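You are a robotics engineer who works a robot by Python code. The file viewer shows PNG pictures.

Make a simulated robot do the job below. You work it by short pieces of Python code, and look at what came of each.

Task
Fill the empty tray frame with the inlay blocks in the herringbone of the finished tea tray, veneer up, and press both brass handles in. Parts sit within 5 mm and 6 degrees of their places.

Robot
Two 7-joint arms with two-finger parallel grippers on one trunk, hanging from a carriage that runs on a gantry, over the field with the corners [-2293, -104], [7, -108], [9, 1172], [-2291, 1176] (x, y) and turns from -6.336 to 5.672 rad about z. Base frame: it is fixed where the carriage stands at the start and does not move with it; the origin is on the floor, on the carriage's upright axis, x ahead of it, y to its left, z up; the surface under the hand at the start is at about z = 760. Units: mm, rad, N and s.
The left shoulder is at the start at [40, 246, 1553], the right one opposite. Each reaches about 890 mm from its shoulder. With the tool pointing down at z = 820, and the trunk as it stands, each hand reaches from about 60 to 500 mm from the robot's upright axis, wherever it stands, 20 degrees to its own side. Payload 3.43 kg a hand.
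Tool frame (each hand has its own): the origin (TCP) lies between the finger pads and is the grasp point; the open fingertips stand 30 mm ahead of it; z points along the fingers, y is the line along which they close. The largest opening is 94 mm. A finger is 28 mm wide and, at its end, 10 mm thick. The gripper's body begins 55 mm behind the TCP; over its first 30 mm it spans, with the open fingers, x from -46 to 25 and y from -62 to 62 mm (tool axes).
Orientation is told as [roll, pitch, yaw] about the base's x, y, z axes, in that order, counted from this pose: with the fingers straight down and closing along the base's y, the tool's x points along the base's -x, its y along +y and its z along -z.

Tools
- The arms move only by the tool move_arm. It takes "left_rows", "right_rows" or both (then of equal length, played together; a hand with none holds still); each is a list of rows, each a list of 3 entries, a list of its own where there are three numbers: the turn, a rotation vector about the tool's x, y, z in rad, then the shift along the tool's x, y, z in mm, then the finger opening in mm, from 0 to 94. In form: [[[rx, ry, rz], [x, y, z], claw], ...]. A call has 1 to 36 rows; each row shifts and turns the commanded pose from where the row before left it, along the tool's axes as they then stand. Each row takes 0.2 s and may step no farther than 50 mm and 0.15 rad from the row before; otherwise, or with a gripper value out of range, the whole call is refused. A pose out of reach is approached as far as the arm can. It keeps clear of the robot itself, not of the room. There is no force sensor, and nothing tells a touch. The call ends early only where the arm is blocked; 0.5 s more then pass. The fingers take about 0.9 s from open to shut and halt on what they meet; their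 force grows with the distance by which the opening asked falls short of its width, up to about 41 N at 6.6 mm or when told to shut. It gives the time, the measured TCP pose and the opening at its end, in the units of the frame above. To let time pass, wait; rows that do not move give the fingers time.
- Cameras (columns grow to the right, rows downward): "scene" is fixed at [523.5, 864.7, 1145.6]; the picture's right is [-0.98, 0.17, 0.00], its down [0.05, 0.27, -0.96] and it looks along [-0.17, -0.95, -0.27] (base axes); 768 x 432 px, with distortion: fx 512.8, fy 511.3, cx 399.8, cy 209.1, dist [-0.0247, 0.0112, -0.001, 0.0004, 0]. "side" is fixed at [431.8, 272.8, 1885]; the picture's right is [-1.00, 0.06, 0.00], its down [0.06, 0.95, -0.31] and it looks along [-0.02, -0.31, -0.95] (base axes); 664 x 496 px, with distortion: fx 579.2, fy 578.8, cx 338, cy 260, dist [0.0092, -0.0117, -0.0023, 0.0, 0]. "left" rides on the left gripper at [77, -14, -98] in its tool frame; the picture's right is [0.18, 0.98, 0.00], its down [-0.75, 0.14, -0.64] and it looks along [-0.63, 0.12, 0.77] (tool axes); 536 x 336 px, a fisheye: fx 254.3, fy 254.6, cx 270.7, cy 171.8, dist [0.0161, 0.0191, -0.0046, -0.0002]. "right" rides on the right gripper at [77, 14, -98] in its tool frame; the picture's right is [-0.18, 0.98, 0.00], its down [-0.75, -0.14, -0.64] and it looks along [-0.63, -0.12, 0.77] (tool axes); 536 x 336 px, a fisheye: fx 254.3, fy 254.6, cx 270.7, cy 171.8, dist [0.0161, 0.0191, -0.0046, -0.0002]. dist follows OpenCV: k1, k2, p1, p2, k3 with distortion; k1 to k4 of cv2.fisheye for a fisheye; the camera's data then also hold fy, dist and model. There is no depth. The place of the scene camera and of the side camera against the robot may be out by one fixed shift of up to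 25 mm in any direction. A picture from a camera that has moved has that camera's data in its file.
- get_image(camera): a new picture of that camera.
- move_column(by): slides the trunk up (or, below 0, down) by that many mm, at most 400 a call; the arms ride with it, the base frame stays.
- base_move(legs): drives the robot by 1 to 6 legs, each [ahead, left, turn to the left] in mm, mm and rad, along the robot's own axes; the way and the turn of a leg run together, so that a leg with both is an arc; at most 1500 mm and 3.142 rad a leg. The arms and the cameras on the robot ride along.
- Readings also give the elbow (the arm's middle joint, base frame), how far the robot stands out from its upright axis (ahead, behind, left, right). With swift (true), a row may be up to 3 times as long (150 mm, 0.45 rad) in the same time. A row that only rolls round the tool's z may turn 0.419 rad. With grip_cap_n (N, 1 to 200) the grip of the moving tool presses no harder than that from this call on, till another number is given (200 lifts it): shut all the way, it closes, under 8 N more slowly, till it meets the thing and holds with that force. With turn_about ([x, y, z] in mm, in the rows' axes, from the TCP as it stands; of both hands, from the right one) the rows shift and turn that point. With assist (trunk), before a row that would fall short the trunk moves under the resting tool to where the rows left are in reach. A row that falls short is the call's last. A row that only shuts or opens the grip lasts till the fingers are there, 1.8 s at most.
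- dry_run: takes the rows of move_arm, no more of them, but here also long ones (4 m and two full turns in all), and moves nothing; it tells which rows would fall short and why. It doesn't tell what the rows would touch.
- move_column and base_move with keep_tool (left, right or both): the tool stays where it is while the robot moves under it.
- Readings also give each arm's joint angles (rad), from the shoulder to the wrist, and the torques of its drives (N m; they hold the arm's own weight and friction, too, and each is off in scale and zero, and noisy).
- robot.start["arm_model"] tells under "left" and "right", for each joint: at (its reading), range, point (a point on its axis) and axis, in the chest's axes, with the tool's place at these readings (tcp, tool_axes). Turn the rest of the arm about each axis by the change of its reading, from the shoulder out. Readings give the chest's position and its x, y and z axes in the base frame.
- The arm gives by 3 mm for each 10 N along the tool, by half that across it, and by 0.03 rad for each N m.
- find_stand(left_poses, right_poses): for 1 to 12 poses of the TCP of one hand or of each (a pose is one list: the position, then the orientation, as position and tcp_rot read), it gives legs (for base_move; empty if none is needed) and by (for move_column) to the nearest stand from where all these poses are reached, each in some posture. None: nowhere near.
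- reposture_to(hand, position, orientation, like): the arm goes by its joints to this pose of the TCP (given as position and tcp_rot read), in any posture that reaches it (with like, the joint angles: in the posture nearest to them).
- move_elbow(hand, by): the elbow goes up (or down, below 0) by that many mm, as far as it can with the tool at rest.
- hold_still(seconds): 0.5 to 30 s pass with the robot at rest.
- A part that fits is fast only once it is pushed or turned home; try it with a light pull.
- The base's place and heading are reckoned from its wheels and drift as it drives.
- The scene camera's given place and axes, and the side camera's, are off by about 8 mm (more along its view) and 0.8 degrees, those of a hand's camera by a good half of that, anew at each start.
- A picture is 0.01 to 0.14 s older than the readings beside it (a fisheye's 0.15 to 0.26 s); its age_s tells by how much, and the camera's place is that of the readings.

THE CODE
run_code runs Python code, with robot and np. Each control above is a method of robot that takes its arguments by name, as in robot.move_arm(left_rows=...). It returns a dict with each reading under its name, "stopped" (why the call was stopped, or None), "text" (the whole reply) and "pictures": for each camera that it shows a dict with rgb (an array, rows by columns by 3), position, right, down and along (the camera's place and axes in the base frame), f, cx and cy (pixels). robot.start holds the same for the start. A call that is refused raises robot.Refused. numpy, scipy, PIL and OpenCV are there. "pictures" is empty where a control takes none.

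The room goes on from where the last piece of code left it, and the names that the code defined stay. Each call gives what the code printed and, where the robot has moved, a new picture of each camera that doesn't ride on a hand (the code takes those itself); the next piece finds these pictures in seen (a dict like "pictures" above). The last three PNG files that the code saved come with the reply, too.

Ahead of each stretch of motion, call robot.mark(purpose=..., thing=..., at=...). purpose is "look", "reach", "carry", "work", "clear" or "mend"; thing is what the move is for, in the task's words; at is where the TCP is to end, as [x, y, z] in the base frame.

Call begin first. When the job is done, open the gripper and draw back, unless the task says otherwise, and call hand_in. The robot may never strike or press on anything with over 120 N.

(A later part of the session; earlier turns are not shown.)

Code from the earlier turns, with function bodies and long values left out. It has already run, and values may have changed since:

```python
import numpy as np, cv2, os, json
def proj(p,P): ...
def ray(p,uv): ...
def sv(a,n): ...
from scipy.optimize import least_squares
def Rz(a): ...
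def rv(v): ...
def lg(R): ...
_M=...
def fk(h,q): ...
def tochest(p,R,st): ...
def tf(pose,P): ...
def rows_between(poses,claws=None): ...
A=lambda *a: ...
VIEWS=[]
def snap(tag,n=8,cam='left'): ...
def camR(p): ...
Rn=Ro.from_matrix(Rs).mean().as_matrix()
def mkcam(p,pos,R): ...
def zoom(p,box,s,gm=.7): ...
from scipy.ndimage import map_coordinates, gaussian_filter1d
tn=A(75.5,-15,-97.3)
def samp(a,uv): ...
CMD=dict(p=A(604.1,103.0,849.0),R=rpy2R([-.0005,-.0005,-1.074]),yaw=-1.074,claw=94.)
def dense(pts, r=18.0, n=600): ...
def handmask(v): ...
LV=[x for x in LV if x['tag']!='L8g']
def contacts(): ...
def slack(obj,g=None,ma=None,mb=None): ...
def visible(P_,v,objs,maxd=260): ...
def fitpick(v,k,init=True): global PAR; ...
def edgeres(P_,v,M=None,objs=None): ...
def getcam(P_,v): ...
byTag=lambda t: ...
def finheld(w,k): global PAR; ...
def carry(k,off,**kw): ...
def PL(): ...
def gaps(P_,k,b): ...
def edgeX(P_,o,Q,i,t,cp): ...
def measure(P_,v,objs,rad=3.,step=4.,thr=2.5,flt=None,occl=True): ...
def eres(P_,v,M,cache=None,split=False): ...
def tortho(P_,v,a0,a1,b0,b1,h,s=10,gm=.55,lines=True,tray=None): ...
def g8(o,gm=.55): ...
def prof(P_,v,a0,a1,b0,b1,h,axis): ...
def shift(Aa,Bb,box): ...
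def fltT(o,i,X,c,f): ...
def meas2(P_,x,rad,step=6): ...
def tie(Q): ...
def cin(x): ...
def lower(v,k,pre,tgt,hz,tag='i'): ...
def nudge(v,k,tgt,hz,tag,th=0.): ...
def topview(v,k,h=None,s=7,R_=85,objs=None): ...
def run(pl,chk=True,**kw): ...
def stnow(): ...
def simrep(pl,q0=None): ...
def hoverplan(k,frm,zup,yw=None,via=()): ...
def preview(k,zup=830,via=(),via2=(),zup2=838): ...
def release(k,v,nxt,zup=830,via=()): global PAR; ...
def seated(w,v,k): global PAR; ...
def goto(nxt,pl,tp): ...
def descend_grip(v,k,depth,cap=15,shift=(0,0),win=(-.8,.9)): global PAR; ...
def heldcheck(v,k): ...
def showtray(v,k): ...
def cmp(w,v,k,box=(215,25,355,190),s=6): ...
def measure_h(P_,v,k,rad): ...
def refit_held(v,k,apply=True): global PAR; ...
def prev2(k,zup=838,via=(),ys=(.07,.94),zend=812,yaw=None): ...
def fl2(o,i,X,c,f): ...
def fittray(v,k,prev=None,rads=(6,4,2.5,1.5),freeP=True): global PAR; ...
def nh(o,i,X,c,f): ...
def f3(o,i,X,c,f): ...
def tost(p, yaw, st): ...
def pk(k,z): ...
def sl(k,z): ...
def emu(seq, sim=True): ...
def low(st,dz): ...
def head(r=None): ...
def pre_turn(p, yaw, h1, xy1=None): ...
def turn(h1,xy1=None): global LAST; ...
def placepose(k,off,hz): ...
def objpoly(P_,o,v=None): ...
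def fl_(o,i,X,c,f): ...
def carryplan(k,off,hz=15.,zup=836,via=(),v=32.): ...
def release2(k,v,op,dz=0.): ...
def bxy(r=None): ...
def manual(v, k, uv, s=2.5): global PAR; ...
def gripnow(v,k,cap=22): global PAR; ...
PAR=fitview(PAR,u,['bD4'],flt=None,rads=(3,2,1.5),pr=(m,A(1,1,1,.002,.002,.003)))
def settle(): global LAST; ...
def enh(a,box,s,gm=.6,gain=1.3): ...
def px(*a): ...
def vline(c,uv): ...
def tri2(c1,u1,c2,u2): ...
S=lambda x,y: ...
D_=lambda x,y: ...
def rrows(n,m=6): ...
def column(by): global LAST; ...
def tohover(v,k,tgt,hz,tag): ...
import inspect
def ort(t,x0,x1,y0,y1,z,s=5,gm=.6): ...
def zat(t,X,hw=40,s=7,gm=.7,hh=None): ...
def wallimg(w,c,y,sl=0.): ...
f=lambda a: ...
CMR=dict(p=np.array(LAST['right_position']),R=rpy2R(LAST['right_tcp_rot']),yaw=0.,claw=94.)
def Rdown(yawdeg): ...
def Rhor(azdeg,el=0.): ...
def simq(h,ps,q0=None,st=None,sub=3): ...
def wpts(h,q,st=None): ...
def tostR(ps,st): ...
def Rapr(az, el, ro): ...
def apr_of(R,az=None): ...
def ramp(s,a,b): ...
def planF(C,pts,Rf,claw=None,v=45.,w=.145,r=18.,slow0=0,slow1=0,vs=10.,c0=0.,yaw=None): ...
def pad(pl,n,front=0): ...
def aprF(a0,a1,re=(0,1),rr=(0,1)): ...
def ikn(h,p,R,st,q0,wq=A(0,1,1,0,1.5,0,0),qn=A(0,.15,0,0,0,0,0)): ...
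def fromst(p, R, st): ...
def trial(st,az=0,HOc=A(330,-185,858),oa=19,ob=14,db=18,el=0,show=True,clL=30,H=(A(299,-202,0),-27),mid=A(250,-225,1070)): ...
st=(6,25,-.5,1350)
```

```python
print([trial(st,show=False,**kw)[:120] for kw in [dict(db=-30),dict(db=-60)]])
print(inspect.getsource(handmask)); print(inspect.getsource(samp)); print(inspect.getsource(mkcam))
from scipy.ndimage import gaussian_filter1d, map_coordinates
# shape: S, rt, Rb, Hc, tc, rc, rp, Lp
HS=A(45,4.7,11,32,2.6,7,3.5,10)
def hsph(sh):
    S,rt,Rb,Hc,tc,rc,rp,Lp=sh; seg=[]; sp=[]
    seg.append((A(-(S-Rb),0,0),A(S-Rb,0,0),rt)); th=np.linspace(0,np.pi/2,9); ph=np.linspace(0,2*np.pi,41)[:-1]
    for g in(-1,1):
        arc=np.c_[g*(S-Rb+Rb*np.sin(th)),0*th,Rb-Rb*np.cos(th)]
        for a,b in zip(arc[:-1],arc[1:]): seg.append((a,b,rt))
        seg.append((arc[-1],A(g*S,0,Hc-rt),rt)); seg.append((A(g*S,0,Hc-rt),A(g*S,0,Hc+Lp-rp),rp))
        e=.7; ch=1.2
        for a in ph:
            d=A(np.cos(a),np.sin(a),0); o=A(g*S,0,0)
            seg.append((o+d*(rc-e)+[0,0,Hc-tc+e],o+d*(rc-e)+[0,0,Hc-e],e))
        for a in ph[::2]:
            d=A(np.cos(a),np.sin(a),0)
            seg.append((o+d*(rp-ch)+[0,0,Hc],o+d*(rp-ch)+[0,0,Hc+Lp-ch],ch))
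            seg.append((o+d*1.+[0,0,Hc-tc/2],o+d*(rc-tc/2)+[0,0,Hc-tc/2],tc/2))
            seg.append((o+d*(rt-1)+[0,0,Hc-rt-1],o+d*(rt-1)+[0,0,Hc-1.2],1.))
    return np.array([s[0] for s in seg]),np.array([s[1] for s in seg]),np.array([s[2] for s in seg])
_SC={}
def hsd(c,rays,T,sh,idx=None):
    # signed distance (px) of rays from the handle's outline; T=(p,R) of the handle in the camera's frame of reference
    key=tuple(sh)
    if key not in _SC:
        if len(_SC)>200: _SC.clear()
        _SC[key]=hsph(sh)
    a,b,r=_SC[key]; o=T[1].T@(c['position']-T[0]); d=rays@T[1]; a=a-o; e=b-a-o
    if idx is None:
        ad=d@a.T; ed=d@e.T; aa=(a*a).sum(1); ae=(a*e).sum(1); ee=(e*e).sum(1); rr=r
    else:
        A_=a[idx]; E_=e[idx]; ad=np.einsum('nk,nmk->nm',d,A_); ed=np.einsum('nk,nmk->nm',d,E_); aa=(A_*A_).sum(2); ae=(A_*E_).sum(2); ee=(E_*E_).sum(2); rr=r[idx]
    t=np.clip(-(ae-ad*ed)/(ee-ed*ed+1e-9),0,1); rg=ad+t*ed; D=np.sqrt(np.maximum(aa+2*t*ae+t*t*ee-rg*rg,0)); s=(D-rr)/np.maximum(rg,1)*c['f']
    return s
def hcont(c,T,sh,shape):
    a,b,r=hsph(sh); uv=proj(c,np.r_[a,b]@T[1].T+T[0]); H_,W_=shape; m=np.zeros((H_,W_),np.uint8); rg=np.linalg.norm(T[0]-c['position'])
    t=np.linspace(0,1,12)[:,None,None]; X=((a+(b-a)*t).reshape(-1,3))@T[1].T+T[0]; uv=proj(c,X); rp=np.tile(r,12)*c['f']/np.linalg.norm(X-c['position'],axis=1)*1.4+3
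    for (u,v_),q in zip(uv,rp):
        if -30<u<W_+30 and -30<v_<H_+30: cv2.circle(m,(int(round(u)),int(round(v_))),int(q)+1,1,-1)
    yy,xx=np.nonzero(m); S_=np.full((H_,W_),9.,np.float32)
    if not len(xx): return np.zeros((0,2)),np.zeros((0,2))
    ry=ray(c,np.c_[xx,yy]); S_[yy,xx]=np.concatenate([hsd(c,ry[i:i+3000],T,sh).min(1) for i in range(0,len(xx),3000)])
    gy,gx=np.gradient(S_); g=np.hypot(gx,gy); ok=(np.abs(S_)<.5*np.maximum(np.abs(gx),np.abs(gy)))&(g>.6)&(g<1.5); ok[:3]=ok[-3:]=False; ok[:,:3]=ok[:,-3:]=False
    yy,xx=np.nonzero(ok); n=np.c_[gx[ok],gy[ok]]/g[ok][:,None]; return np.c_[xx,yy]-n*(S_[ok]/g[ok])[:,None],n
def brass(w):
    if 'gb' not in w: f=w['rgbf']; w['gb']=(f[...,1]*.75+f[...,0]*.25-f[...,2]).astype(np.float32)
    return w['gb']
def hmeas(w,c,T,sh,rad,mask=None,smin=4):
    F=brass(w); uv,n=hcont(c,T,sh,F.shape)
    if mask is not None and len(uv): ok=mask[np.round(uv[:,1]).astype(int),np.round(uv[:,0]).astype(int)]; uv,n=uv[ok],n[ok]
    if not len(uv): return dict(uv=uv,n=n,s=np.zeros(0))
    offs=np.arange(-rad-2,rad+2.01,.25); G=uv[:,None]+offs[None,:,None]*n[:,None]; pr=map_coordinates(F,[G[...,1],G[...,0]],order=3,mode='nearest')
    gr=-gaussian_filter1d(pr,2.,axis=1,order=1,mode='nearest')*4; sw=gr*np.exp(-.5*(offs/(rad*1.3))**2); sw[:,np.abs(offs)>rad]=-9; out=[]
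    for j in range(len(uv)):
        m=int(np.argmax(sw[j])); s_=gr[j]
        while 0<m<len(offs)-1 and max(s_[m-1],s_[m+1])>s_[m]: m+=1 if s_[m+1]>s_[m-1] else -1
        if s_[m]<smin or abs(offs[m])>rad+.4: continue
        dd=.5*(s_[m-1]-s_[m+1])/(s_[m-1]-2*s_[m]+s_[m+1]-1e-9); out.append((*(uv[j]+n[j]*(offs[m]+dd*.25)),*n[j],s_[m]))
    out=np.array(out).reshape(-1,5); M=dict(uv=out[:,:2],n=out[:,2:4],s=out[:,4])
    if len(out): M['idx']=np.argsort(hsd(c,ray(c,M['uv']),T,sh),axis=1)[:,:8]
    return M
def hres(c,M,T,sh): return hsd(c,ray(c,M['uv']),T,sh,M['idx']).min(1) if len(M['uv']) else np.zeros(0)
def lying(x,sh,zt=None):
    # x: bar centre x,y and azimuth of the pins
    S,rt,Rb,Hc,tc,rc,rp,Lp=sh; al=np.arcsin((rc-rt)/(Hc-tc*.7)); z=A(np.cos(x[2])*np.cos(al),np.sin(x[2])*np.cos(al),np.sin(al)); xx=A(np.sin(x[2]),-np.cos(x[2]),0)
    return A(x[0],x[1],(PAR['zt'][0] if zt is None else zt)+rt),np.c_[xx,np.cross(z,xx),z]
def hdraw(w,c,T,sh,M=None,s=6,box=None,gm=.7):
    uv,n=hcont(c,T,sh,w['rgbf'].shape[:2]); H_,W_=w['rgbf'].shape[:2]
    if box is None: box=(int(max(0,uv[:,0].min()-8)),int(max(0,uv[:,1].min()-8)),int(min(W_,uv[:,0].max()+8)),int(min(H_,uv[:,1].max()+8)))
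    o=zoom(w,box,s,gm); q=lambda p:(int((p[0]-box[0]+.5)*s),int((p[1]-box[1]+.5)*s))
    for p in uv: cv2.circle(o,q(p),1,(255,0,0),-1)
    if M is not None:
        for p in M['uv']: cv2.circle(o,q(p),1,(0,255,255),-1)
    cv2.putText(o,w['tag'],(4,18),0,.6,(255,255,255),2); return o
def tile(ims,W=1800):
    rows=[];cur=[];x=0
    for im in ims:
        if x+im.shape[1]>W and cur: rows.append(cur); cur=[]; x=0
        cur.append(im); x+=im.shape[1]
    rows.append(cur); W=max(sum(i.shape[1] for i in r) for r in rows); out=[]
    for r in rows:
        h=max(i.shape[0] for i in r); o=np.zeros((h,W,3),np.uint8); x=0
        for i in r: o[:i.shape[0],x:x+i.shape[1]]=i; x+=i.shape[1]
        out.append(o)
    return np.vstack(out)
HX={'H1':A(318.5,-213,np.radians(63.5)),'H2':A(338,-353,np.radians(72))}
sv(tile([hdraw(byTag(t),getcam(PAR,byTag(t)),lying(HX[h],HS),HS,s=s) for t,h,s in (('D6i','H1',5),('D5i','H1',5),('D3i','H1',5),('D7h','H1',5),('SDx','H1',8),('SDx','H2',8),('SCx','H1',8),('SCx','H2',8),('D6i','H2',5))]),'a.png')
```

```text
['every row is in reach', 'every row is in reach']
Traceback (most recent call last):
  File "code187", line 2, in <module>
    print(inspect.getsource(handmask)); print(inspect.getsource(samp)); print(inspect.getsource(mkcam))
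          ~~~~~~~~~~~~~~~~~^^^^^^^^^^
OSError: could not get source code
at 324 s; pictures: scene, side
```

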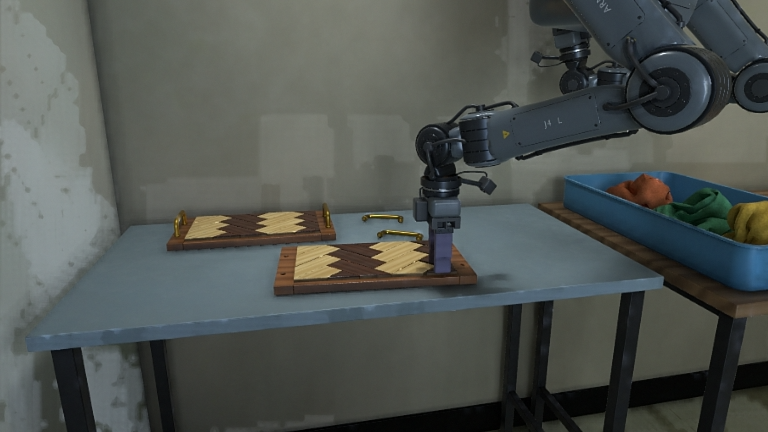

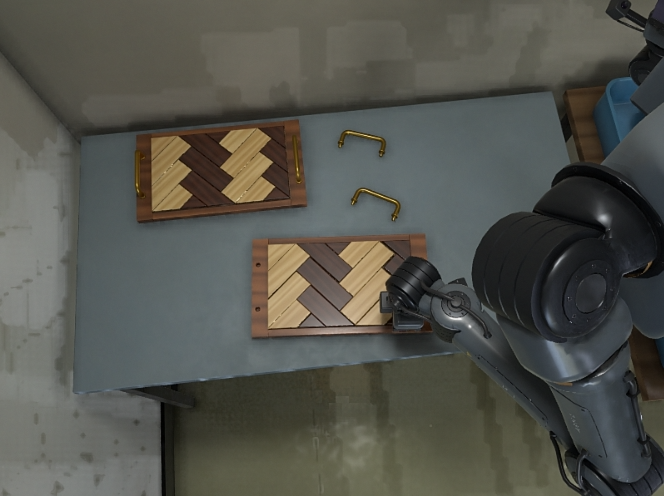

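```python
from scipy.ndimage import gaussian_filter1d, map_coordinates
# shape: S, rt, Rb, Hc, tc, rc, rp, Lp
HS=A(45,4.7,11,32,2.6,7,3.5,10)
def hsph(sh):
    S,rt,Rb,Hc,tc,rc,rp,Lp=sh; seg=[]; sp=[]
    seg.append((A(-(S-Rb),0,0),A(S-Rb,0,0),rt)); th=np.linspace(0,np.pi/2,9); ph=np.linspace(0,2*np.pi,41)[:-1]
    for g in(-1,1):
        arc=np.c_[g*(S-Rb+Rb*np.sin(th)),0*th,Rb-Rb*np.cos(th)]
        for a,b in zip(arc[:-1],arc[1:]): seg.append((a,b,rt))
        seg.append((arc[-1],A(g*S,0,Hc-rt),rt)); seg.append((A(g*S,0,Hc-rt),A(g*S,0,Hc+Lp-rp),rp))
        e=.7; ch=1.2
        for a in ph:
            d=A(np.cos(a),np.sin(a),0); o=A(g*S,0,0)
            seg.append((o+d*(rc-e)+[0,0,Hc-tc+e],o+d*(rc-e)+[0,0,Hc-e],e))
        for a in ph[::2]:
            d=A(np.cos(a),np.sin(a),0)
            seg.append((o+d*(rp-ch)+[0,0,Hc],o+d*(rp-ch)+[0,0,Hc+Lp-ch],ch))
            seg.append((o+d*1.+[0,0,Hc-tc/2],o+d*(rc-tc/2)+[0,0,Hc-tc/2],tc/2))
            seg.append((o+d*(rt-1)+[0,0,Hc-rt-1],o+d*(rt-1)+[0,0,Hc-1.2],1.))
    return np.array([s[0] for s in seg]),np.array([s[1] for s in seg]),np.array([s[2] for s in seg])
_SC={}
def hsd(c,rays,T,sh,idx=None):
    # signed distance (px) of rays from the handle's outline; T=(p,R) of the handle in the camera's frame of reference
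    key=tuple(sh)
    if key not in _SC:
        if len(_SC)>200: _SC.clear()
        _SC[key]=hsph(sh)
    a,b,r=_SC[key]; o=T[1].T@(c['position']-T[0]); d=rays@T[1]; e=b-a; a=a-o
    if idx is None:
        ad=d@a.T; ed=d@e.T; aa=(a*a).sum(1); ae=(a*e).sum(1); ee=(e*e).sum(1); rr=r
    else:
        A_=a[idx]; E_=e[idx]; ad=np.einsum('nk,nmk->nm',d,A_); ed=np.einsum('nk,nmk->nm',d,E_); aa=(A_*A_).sum(2); ae=(A_*E_).sum(2); ee=(E_*E_).sum(2); rr=r[idx]
    t=np.clip(-(ae-ad*ed)/(ee-ed*ed+1e-9),0,1); rg=ad+t*ed; D=np.sqrt(np.maximum(aa+2*t*ae+t*t*ee-rg*rg,0)); s=(D-rr)/np.maximum(rg,1)*c['f']
    return s
def hcont(c,T,sh,shape):
    a,b,r=hsph(sh); H_,W_=shape; m=np.zeros((H_,W_),np.uint8)
    t=np.linspace(0,1,16)[:,None,None]; X=((a+(b-a)*t).reshape(-1,3))@T[1].T+T[0]; uv=proj(c,X); rp=np.tile(r,16)*c['f']/np.linalg.norm(X-c['position'],axis=1)*1.4+3
    for (u,v_),q in zip(uv,rp):
        if -30<u<W_+30 and -30<v_<H_+30: cv2.circle(m,(int(round(u)),int(round(v_))),int(q)+1,1,-1)
    yy,xx=np.nonzero(m); S_=np.full((H_,W_),9.,np.float32)
    if not len(xx): return np.zeros((0,2)),np.zeros((0,2))
    ry=ray(c,np.c_[xx,yy]); S_[yy,xx]=np.concatenate([hsd(c,ry[i:i+3000],T,sh).min(1) for i in range(0,len(xx),3000)])
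    gy,gx=np.gradient(S_); g=np.hypot(gx,gy); ok=(np.abs(S_)<.5*np.maximum(np.abs(gx),np.abs(gy)))&(g>.6)&(g<1.5); ok[:3]=ok[-3:]=False; ok[:,:3]=ok[:,-3:]=False
    yy,xx=np.nonzero(ok); n=np.c_[gx[ok],gy[ok]]/g[ok][:,None]; return np.c_[xx,yy]-n*(S_[ok]/g[ok])[:,None],n
def brass(w):
    if 'gb' not in w: f=w['rgbf']; w['gb']=(f[...,1]*.75+f[...,0]*.25-f[...,2]).astype(np.float32)
    return w['gb']
def hmeas(w,c,T,sh,rad,mask=None,smin=4):
    F=brass(w); uv,n=hcont(c,T,sh,F.shape)
    if mask is not None and len(uv): ok=mask[np.round(uv[:,1]).astype(int),np.round(uv[:,0]).astype(int)]; uv,n=uv[ok],n[ok]
    if not len(uv): return dict(uv=uv,n=n,s=np.zeros(0))
    offs=np.arange(-rad-2,rad+2.01,.25); G=uv[:,None]+offs[None,:,None]*n[:,None]; pr=map_coordinates(F,[G[...,1],G[...,0]],order=3,mode='nearest')
    gr=-gaussian_filter1d(pr,2.,axis=1,order=1,mode='nearest')*4; sw=gr*np.exp(-.5*(offs/(rad*1.3))**2); sw[:,np.abs(offs)>rad]=-9; out=[]
    for j in range(len(uv)):
        m=int(np.argmax(sw[j])); s_=gr[j]
        while 0<m<len(offs)-1 and max(s_[m-1],s_[m+1])>s_[m]: m+=1 if s_[m+1]>s_[m-1] else -1
        if s_[m]<smin or abs(offs[m])>rad+.4: continue
        dd=.5*(s_[m-1]-s_[m+1])/(s_[m-1]-2*s_[m]+s_[m+1]-1e-9); out.append((*(uv[j]+n[j]*(offs[m]+dd*.25)),*n[j],s_[m]))
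    out=np.array(out).reshape(-1,5); M=dict(uv=out[:,:2],n=out[:,2:4],s=out[:,4])
    if len(out): M['idx']=np.argsort(hsd(c,ray(c,M['uv']),T,sh),axis=1)[:,:8]
    return M
def hres(c,M,T,sh): return hsd(c,ray(c,M['uv']),T,sh,M['idx']).min(1) if len(M['uv']) else np.zeros(0)
def lying(x,sh,zt=None):
    # x: bar centre x,y and azimuth of the pins
    S,rt,Rb,Hc,tc,rc,rp,Lp=sh; al=np.arcsin((rc-rt)/(Hc-tc*.7)); z=A(np.cos(x[2])*np.cos(al),np.sin(x[2])*np.cos(al),np.sin(al)); xx=A(np.sin(x[2]),-np.cos(x[2]),0)
    return A(x[0],x[1],(PAR['zt'][0] if zt is None else zt)+rt),np.c_[xx,np.cross(z,xx),z]
def hdraw(w,c,T,sh,M=None,s=6,box=None,gm=.7):
    uv,n=hcont(c,T,sh,w['rgbf'].shape[:2]); H_,W_=w['rgbf'].shape[:2]
    if box is None: box=(int(max(0,uv[:,0].min()-8)),int(max(0,uv[:,1].min()-8)),int(min(W_,uv[:,0].max()+8)),int(min(H_,uv[:,1].max()+8)))
    o=zoom(w,box,s,gm); q=lambda p:(int((p[0]-box[0]+.5)*s),int((p[1]-box[1]+.5)*s))
    for p in uv: cv2.circle(o,q(p),1,(255,0,0),-1)
    if M is not None:
        for p in M['uv']: cv2.circle(o,q(p),1,(0,255,255),-1)
    cv2.putText(o,w['tag'],(4,18),0,.6,(255,255,255),2); return o
def tile(ims,W=1800):
    rows=[];cur=[];x=0
    for im in ims:
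        if x+im.shape[1]>W and cur: rows.append(cur); cur=[]; x=0
        cur.append(im); x+=im.shape[1]
    rows.append(cur); W=max(sum(i.shape[1] for i in r) for r in rows); out=[]
    for r in rows:
        h=max(i.shape[0] for i in r); o=np.zeros((h,W,3),np.uint8); x=0
        for i in r: o[:i.shape[0],x:x+i.shape[1]]=i; x+=i.shape[1]
        out.append(o)
    return np.vstack(out)
HX={'H1':A(318.5,-213,np.radians(63.5)),'H2':A(338,-353,np.radians(72))}
sv(tile([hdraw(byTag(t),getcam(PAR,byTag(t)),lying(HX[h],HS),HS,s=s) for t,h,s in (('D6i','H1',5),('D5i','H1',5),('D3i','H1',5),('D7h','H1',5),('SDx','H1',8),('SDx','H2',8),('SCx','H1',8),('SCx','H2',8),('D6i','H2',5))]),'a.png')
```

```text
at 324 s; pictures: a.png
```

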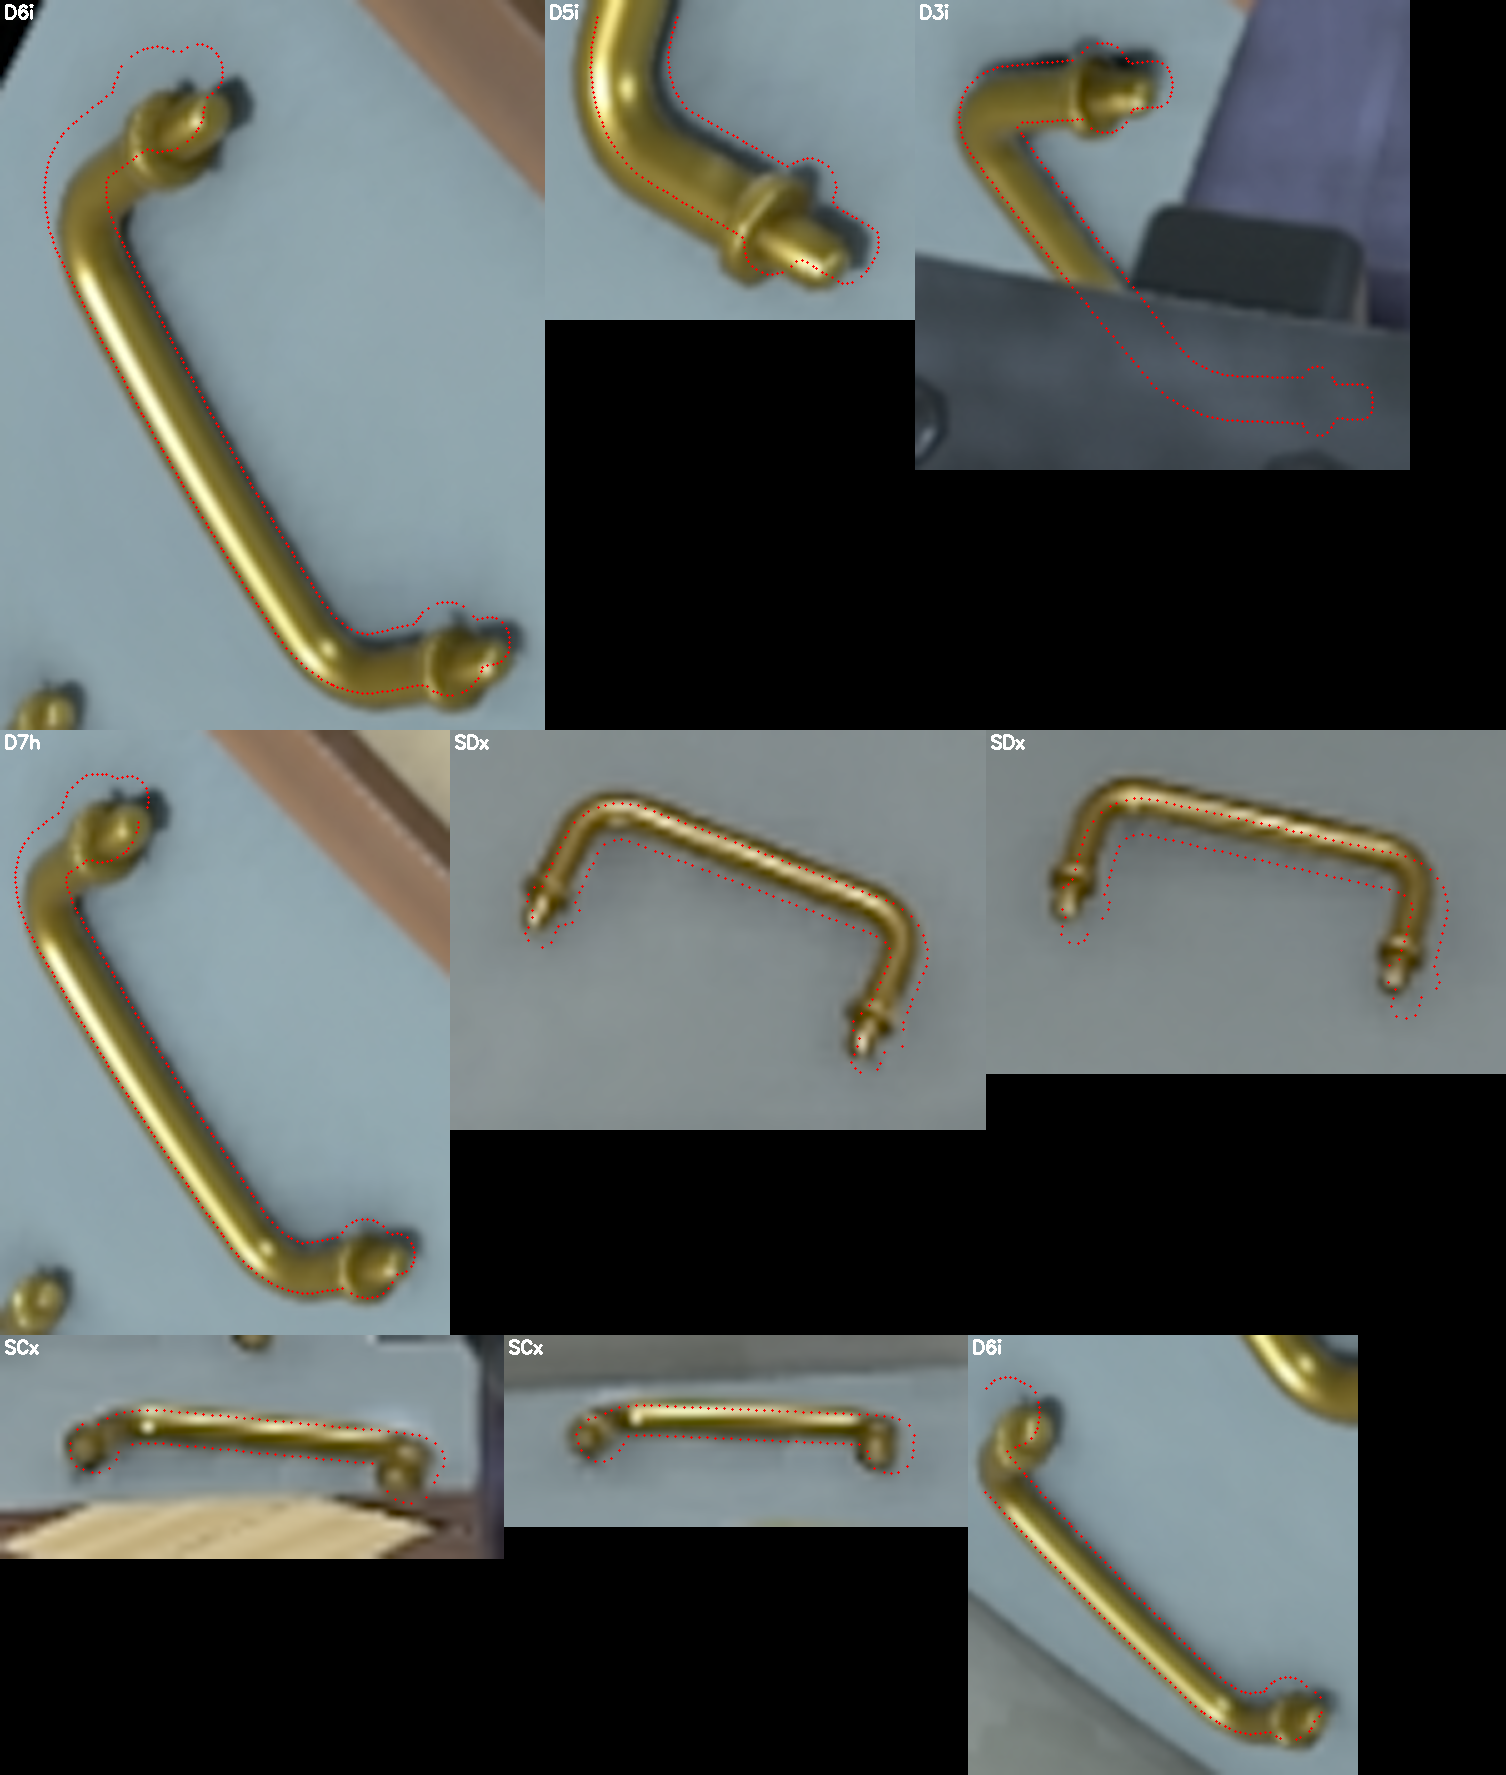

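```python
OBS=[('D6i','H1'),('D6h','H1'),('D5i','H1'),('D5h','H1'),('D3i','H1'),('D7h','H1'),('D4h','H1'),('D7a','H1'),('SDx','H1'),('SDx','H2'),('SCx','H1'),('SCx','H2'),('D6i','H2'),('L3a','H2')]
def vmask(w,d=3.):
    if w['cam']=='left':
        m=handmask(w)>d; yy,xx=np.mgrid[:m.shape[0],:m.shape[1]]; return m&(cv2.erode((w['rgbf'].sum(2)>25).astype(np.uint8),np.ones((3,3)))>0 )&(np.hypot(xx-270,yy-172)<280)
    return None
def rob(r): return np.sign(r)*np.sqrt(np.log1p(r*r))
HX={'H1':A(320.5,-214.5,np.radians(63.5)),'H2':A(340,-356,np.radians(72))}; HS=A(44,4.5,11,31,2.6,6.8,3.3,9.5)
OFF=np.zeros((len(OBS),3)); CM=[getcam(PAR,byTag(t)) for t,h in OBS]; BI=np.zeros(3)
def unp(x): return x[:8],{'H1':x[8:11],'H2':x[11:14]},x[14:17],x[17:].reshape(-1,3)
x=np.r_[HS,HX['H1'],HX['H2'],BI,OFF.ravel()]; ci={'left':0,'side':1,'scene':2}
import time; t0=time.time()
for rad in (4,2.5,1.5,1.2):
    sh,hx_,bi,of=unp(x); MS=[hmeas(byTag(t),CM[i],lying(hx_[h]+of[i],sh),sh,rad if byTag(t)['cam']=='left' else min(rad,2),vmask(byTag(t))) for i,(t,h) in enumerate(OBS)]
    def f(x):
        sh,hx_,bi,of=unp(x); r=[rob((hres(CM[i],MS[i],lying(hx_[h]+of[i],sh),sh)-bi[ci[byTag(t)['cam']]])/max(.3,rad/5)) for i,(t,h) in enumerate(OBS)]
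        return np.r_[np.concatenate(r),(of/A(.5,.5,.004)).ravel(),bi/.2,(sh-HS)/2]
    x=least_squares(f,x,x_scale='jac',max_nfev=6).x
    sh,hx_,bi,of=unp(x); print(rad,sh.round(2),{a:np.r_[b[:2],np.degrees(b[2])].round(1).tolist() for a,b in hx_.items()},bi.round(2),round(time.time()-t0))
print(of.round(2)); HS=sh.copy(); HX={a:b.copy() for a,b in hx_.items()}; BI=bi.copy()
print([(t,len(MS[i]['uv']),round(float(np.median(np.abs(hres(CM[i],MS[i],lying(hx_[h]+of[i],sh),sh)-bi[ci[byTag(t)['cam']]]))),2)) for i,(t,h) in enumerate(OBS) if len(MS[i]['uv'])])
sv(tile([hdraw(byTag(t),CM[i],lying(HX[h]+of[i],HS),HS,MS[i],s=6 if byTag(t)['cam']=='left' else 8) for i,(t,h) in enumerate(OBS) if t in('D6i','D5i','D3i','SDx','D5h')]),'a.png')
```

```text
4 [44.2   4.3  11.86 31.04  0.76  6.68  2.99  9.98] {'H1': [320.4, -216.9, 63.7], 'H2': [340.6, -359.2, 72.0]} [ 0.   -0.15 -0.11] 7
2.5 [44.21  4.49 11.85 29.38 -1.08  6.58  3.14 11.15] {'H1': [320.5, -216.7, 63.6], 'H2': [340.8, -359.3, 72.1]} [-0.23 -0.29 -0.21] 14
1.5 [44.18  4.59 11.89 29.39 -1.15  6.66  3.18 11.19] {'H1': [320.5, -216.7, 63.7], 'H2': [340.8, -359.4, 72.3]} [-0.34 -0.35 -0.26] 22
1.2 [44.17  4.6  11.91 29.37 -1.17  6.67  3.18 11.22] {'H1': [320.5, -216.6, 63.7], 'H2': [340.8, -359.4, 72.3]} [-0.35 -0.35 -0.26] 28
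[[ 1.69  0.4  -0.  ]
 [ 1.39  0.34 -0.  ]
 [ 0.62 -0.26 -0.  ]
 [ 0.53  0.08 -0.  ]
 [-1.83  0.75  0.  ]
 [ 0.02  0.66  0.  ]
 [-0.14  0.21  0.  ]
 [-0.7   0.48  0.  ]
 [-0.64 -0.48  0.  ]
 [-0.03 -0.43  0.  ]
 [-0.99 -2.14 -0.  ]
 [-0.26 -1.87 -0.  ]
 [ 1.22  1.88 -0.  ]
 [-0.85  0.45  0.  ]]
[('D6i', 324, 0.11), ('D6h', 308, 0.11), ('D5i', 142, 0.1), ('D5h', 142, 0.13), ('D3i', 98, 0.07), ('D7h', 247, 0.1), ('D4h', 9, 0.4), ('D7a', 19, 0.15), ('SDx', 135, 0.15), ('SDx', 132, 0.08), ('SCx', 93, 0.23), ('SCx', 81, 0.23), ('D6i', 147, 0.1), ('L3a', 160, 0.18)]
at 324 s; pictures: a.png
```

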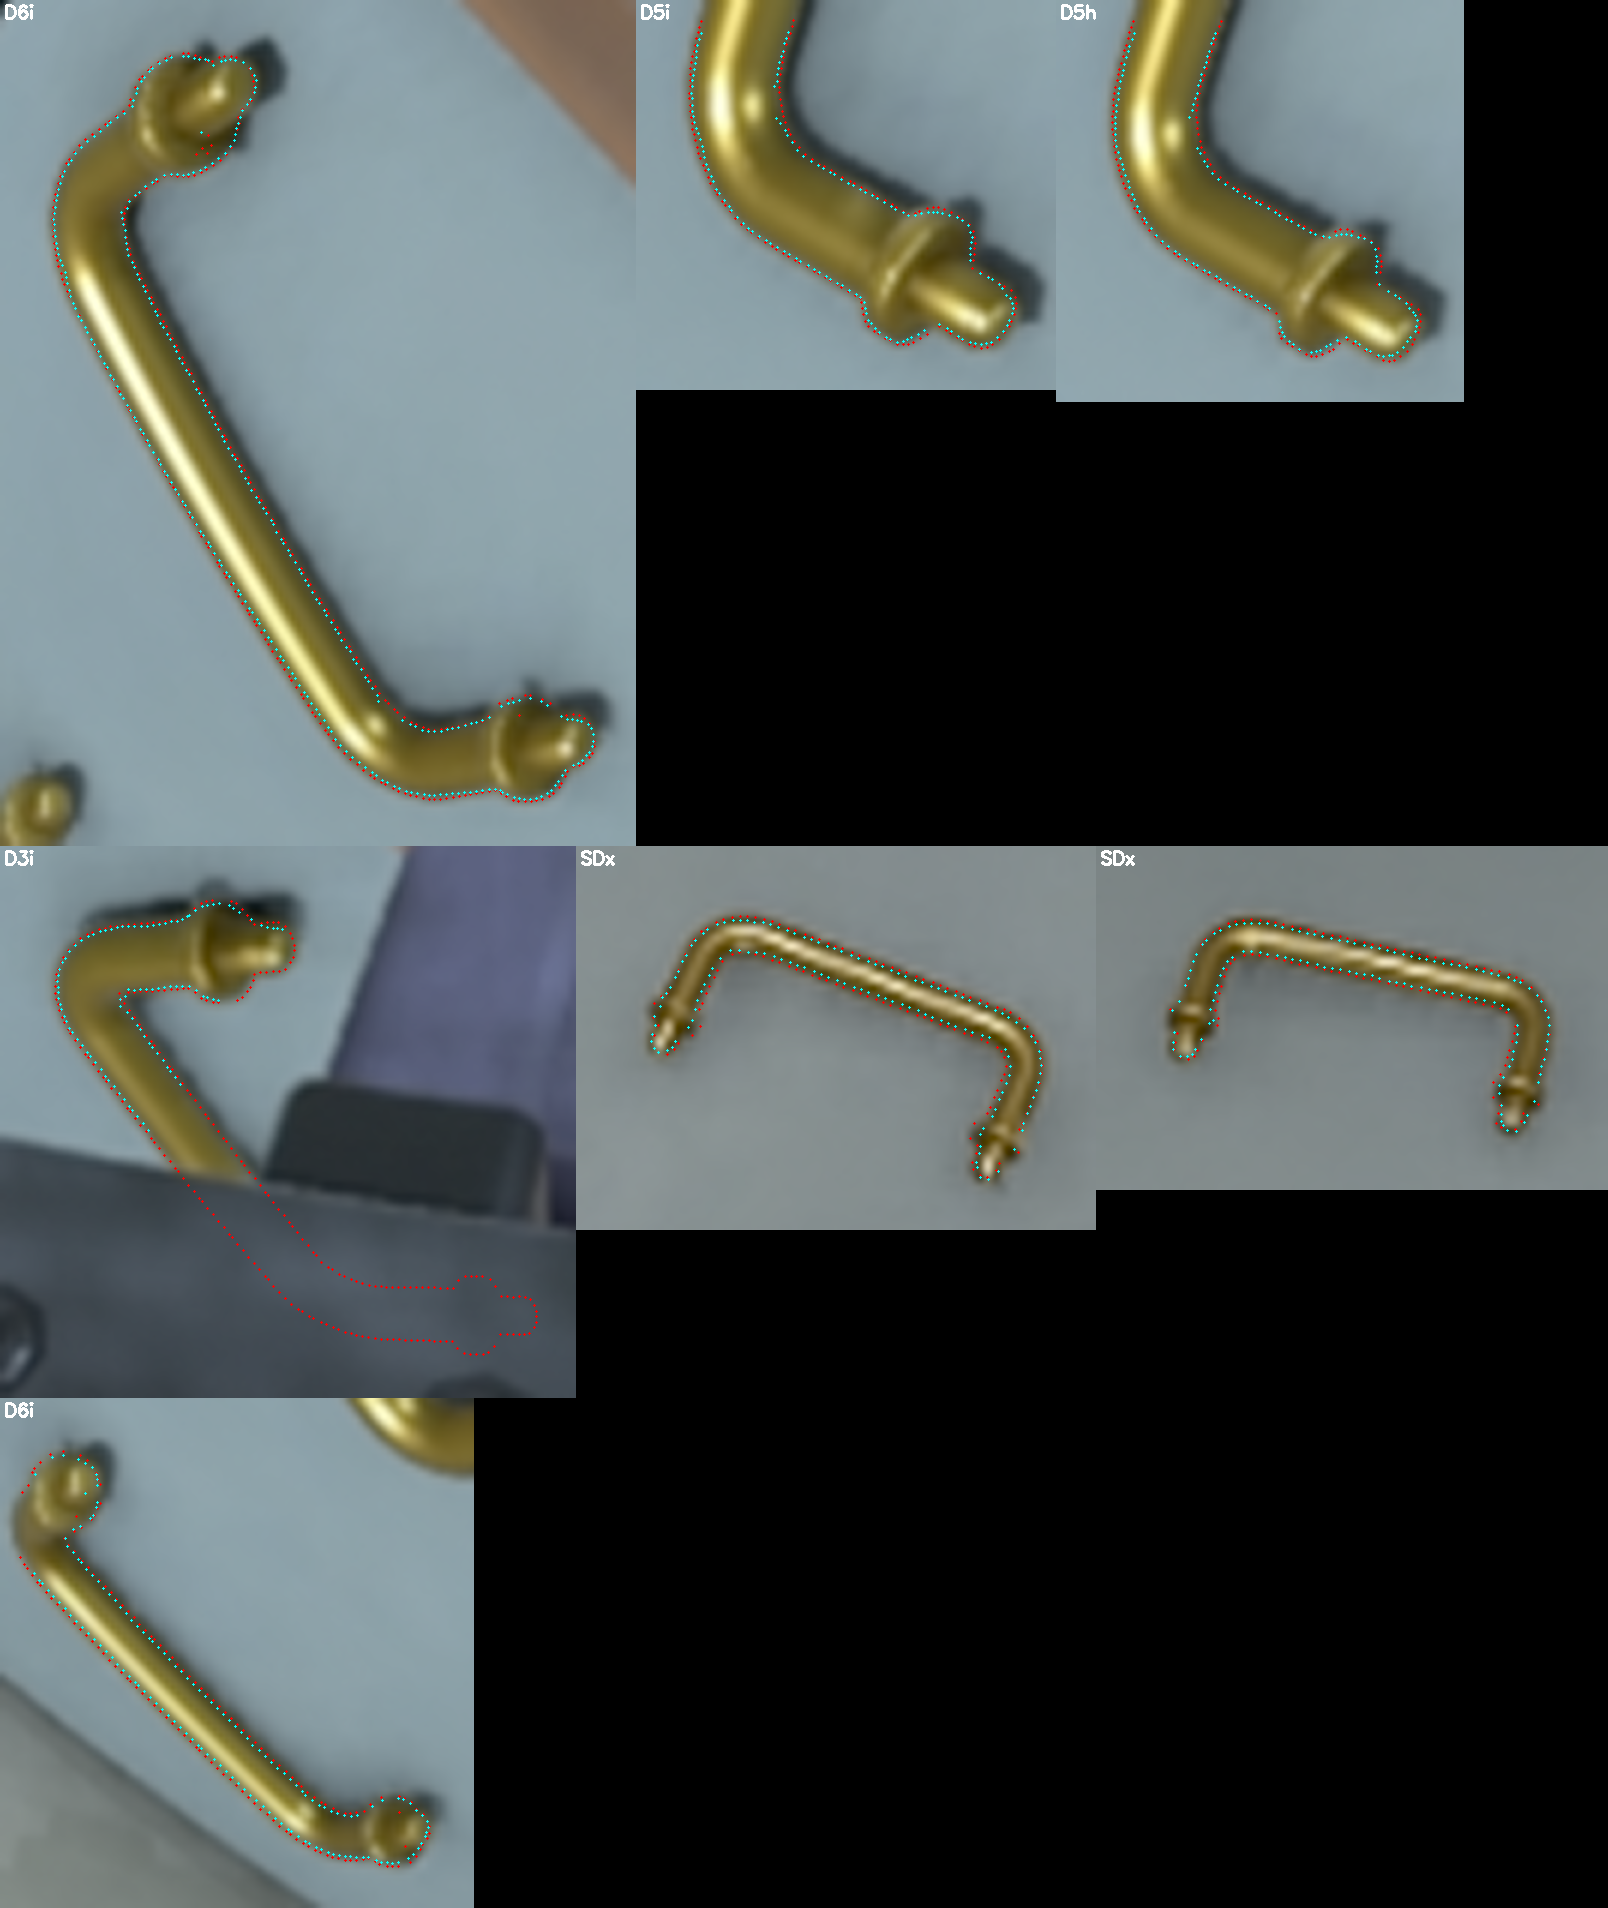

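```python
HS=A(44.17,4.6,11.9,31.7,3.,6.67,3.18,8.9); x=np.r_[HS,x[8:]]
for rad in (1.5,1.2):
    sh,hx_,bi,of=unp(x); MS=[hmeas(byTag(t),CM[i],lying(hx_[h]+of[i],sh),sh,rad,vmask(byTag(t))) for i,(t,h) in enumerate(OBS)]
    def f(x):
        sh,hx_,bi,of=unp(x); r=[rob((hres(CM[i],MS[i],lying(hx_[h]+of[i],sh),sh)-bi[ci[byTag(t)['cam']]])/.3) for i,(t,h) in enumerate(OBS)]
        return np.r_[np.concatenate(r),(of/A(.5,.5,.004)).ravel(),bi/.2,(sh-HS)/A(2,2,2,1,.3,1,1,1)]
    x=least_squares(f,x,x_scale='jac',max_nfev=5).x
    sh,hx_,bi,of=unp(x); print(rad,sh.round(2),{a:np.r_[b[:2],np.degrees(b[2])].round(1).tolist() for a,b in hx_.items()},bi.round(2))
HS=sh.copy(); HX={a:b.copy() for a,b in hx_.items()}; BI=bi.copy()
ims=[];HOL=[]
for w in LV:
    if 'v'+w['tag'] not in PAR or 'sd' not in w or w['tag'][-1] not in 'him' or not np.any(PAR['v'+w['tag']]): continue
    c=getcam(PAR,w)
    for sa in(-1,1):
        for sb in(-1,1):
            X=np.r_[tf(PAR['tray'],A(sa*160.5,sb*44.2)[None])[0],777.7]; uv=proj(c,X[None])[0]; d=X-c['position']; rg=np.linalg.norm(d)
            if rg<230 and d@c['along']>0 and 12<uv[0]<524 and 12<uv[1]<320 and vmask(w,8)[int(uv[1]),int(uv[0])]:
                o,xs,ys=tortho(PAR,w,sa*160.5-9,sa*160.5+9,sb*44.2-9,sb*44.2+9,15.9,s=11); o=(255*np.clip(o/np.percentile(o,99),0,1)**.6).astype(np.uint8).copy()
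                cv2.circle(o,(99,99),int(5.1*11),(0,255,255),1); cv2.putText(o,'%s %+d%+d %d'%(w['tag'],sa,sb,np.degrees(np.arccos(-d[2]/rg))),(2,14),0,.45,(255,255,255),1); ims.append((sa,sb,o))
ims.sort(key=lambda t:t[:2]); sv(tile([i[2] for i in ims],1600),'a.png')
```

```text
1.5 [44.15  4.6  11.92 31.86  3.66  6.71  3.2   8.77] {'H1': [320.5, -216.6, 63.7], 'H2': [340.8, -359.3, 72.3]} [-0.35 -0.38 -0.31]
1.2 [44.15  4.6  11.93 31.86  3.66  6.7   3.21  8.77] {'H1': [320.5, -216.7, 63.7], 'H2': [340.8, -359.3, 72.3]} [-0.35 -0.38 -0.31]
at 324 s; pictures: a.png
```

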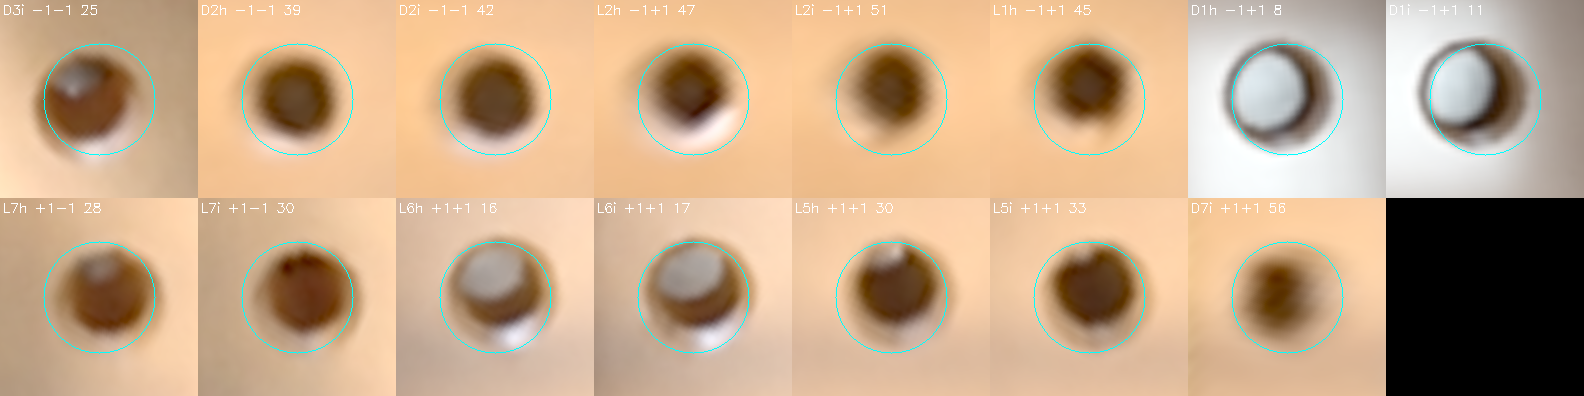

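```python
PAR['hx']=A(161.3); PAR['hy']=A(44.25)
PAR['hx']=np.array([161.3]); PAR['hy']=np.array([44.25])
r0=snap('R0',8,'right')
print([(x['tag'],x['rd']['left_gripper_width']) for x in VIEWS if x['cam']=='left'][:60])
sv(zoom(r0,(0,0,536,336),3,.6),'a.png')
w=byTag('a1'); sv(zoom(w,(0,0,536,336),3,.6),'b.png')
print(tn,Rn.round(3)); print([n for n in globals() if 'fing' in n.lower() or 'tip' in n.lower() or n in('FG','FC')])
print(camR(r0).round(3), r0['position'])
```

```text
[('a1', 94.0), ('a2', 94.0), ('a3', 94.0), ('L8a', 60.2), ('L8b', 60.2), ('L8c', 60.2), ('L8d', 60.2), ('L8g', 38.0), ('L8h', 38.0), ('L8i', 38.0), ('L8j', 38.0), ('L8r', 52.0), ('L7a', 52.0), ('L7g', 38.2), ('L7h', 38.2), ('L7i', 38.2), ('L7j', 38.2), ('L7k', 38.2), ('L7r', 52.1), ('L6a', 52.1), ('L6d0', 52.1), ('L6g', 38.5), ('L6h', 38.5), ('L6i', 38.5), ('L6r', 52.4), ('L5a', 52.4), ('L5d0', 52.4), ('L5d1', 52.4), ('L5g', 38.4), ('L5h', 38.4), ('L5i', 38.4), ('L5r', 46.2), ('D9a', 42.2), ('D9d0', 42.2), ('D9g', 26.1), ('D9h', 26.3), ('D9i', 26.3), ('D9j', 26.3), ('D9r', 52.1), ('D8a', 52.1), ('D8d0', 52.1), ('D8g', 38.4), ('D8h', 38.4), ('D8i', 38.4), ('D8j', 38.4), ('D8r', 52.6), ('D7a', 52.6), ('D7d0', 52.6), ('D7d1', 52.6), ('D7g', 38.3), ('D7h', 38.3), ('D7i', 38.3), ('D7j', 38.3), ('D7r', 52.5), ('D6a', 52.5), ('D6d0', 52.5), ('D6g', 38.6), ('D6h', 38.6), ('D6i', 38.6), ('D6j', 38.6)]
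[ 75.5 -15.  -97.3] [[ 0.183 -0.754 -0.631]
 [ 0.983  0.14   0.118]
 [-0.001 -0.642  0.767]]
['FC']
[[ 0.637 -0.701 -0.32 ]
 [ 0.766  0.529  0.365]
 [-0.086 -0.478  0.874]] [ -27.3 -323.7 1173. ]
at 324 s; pictures: a.png, b.png
```

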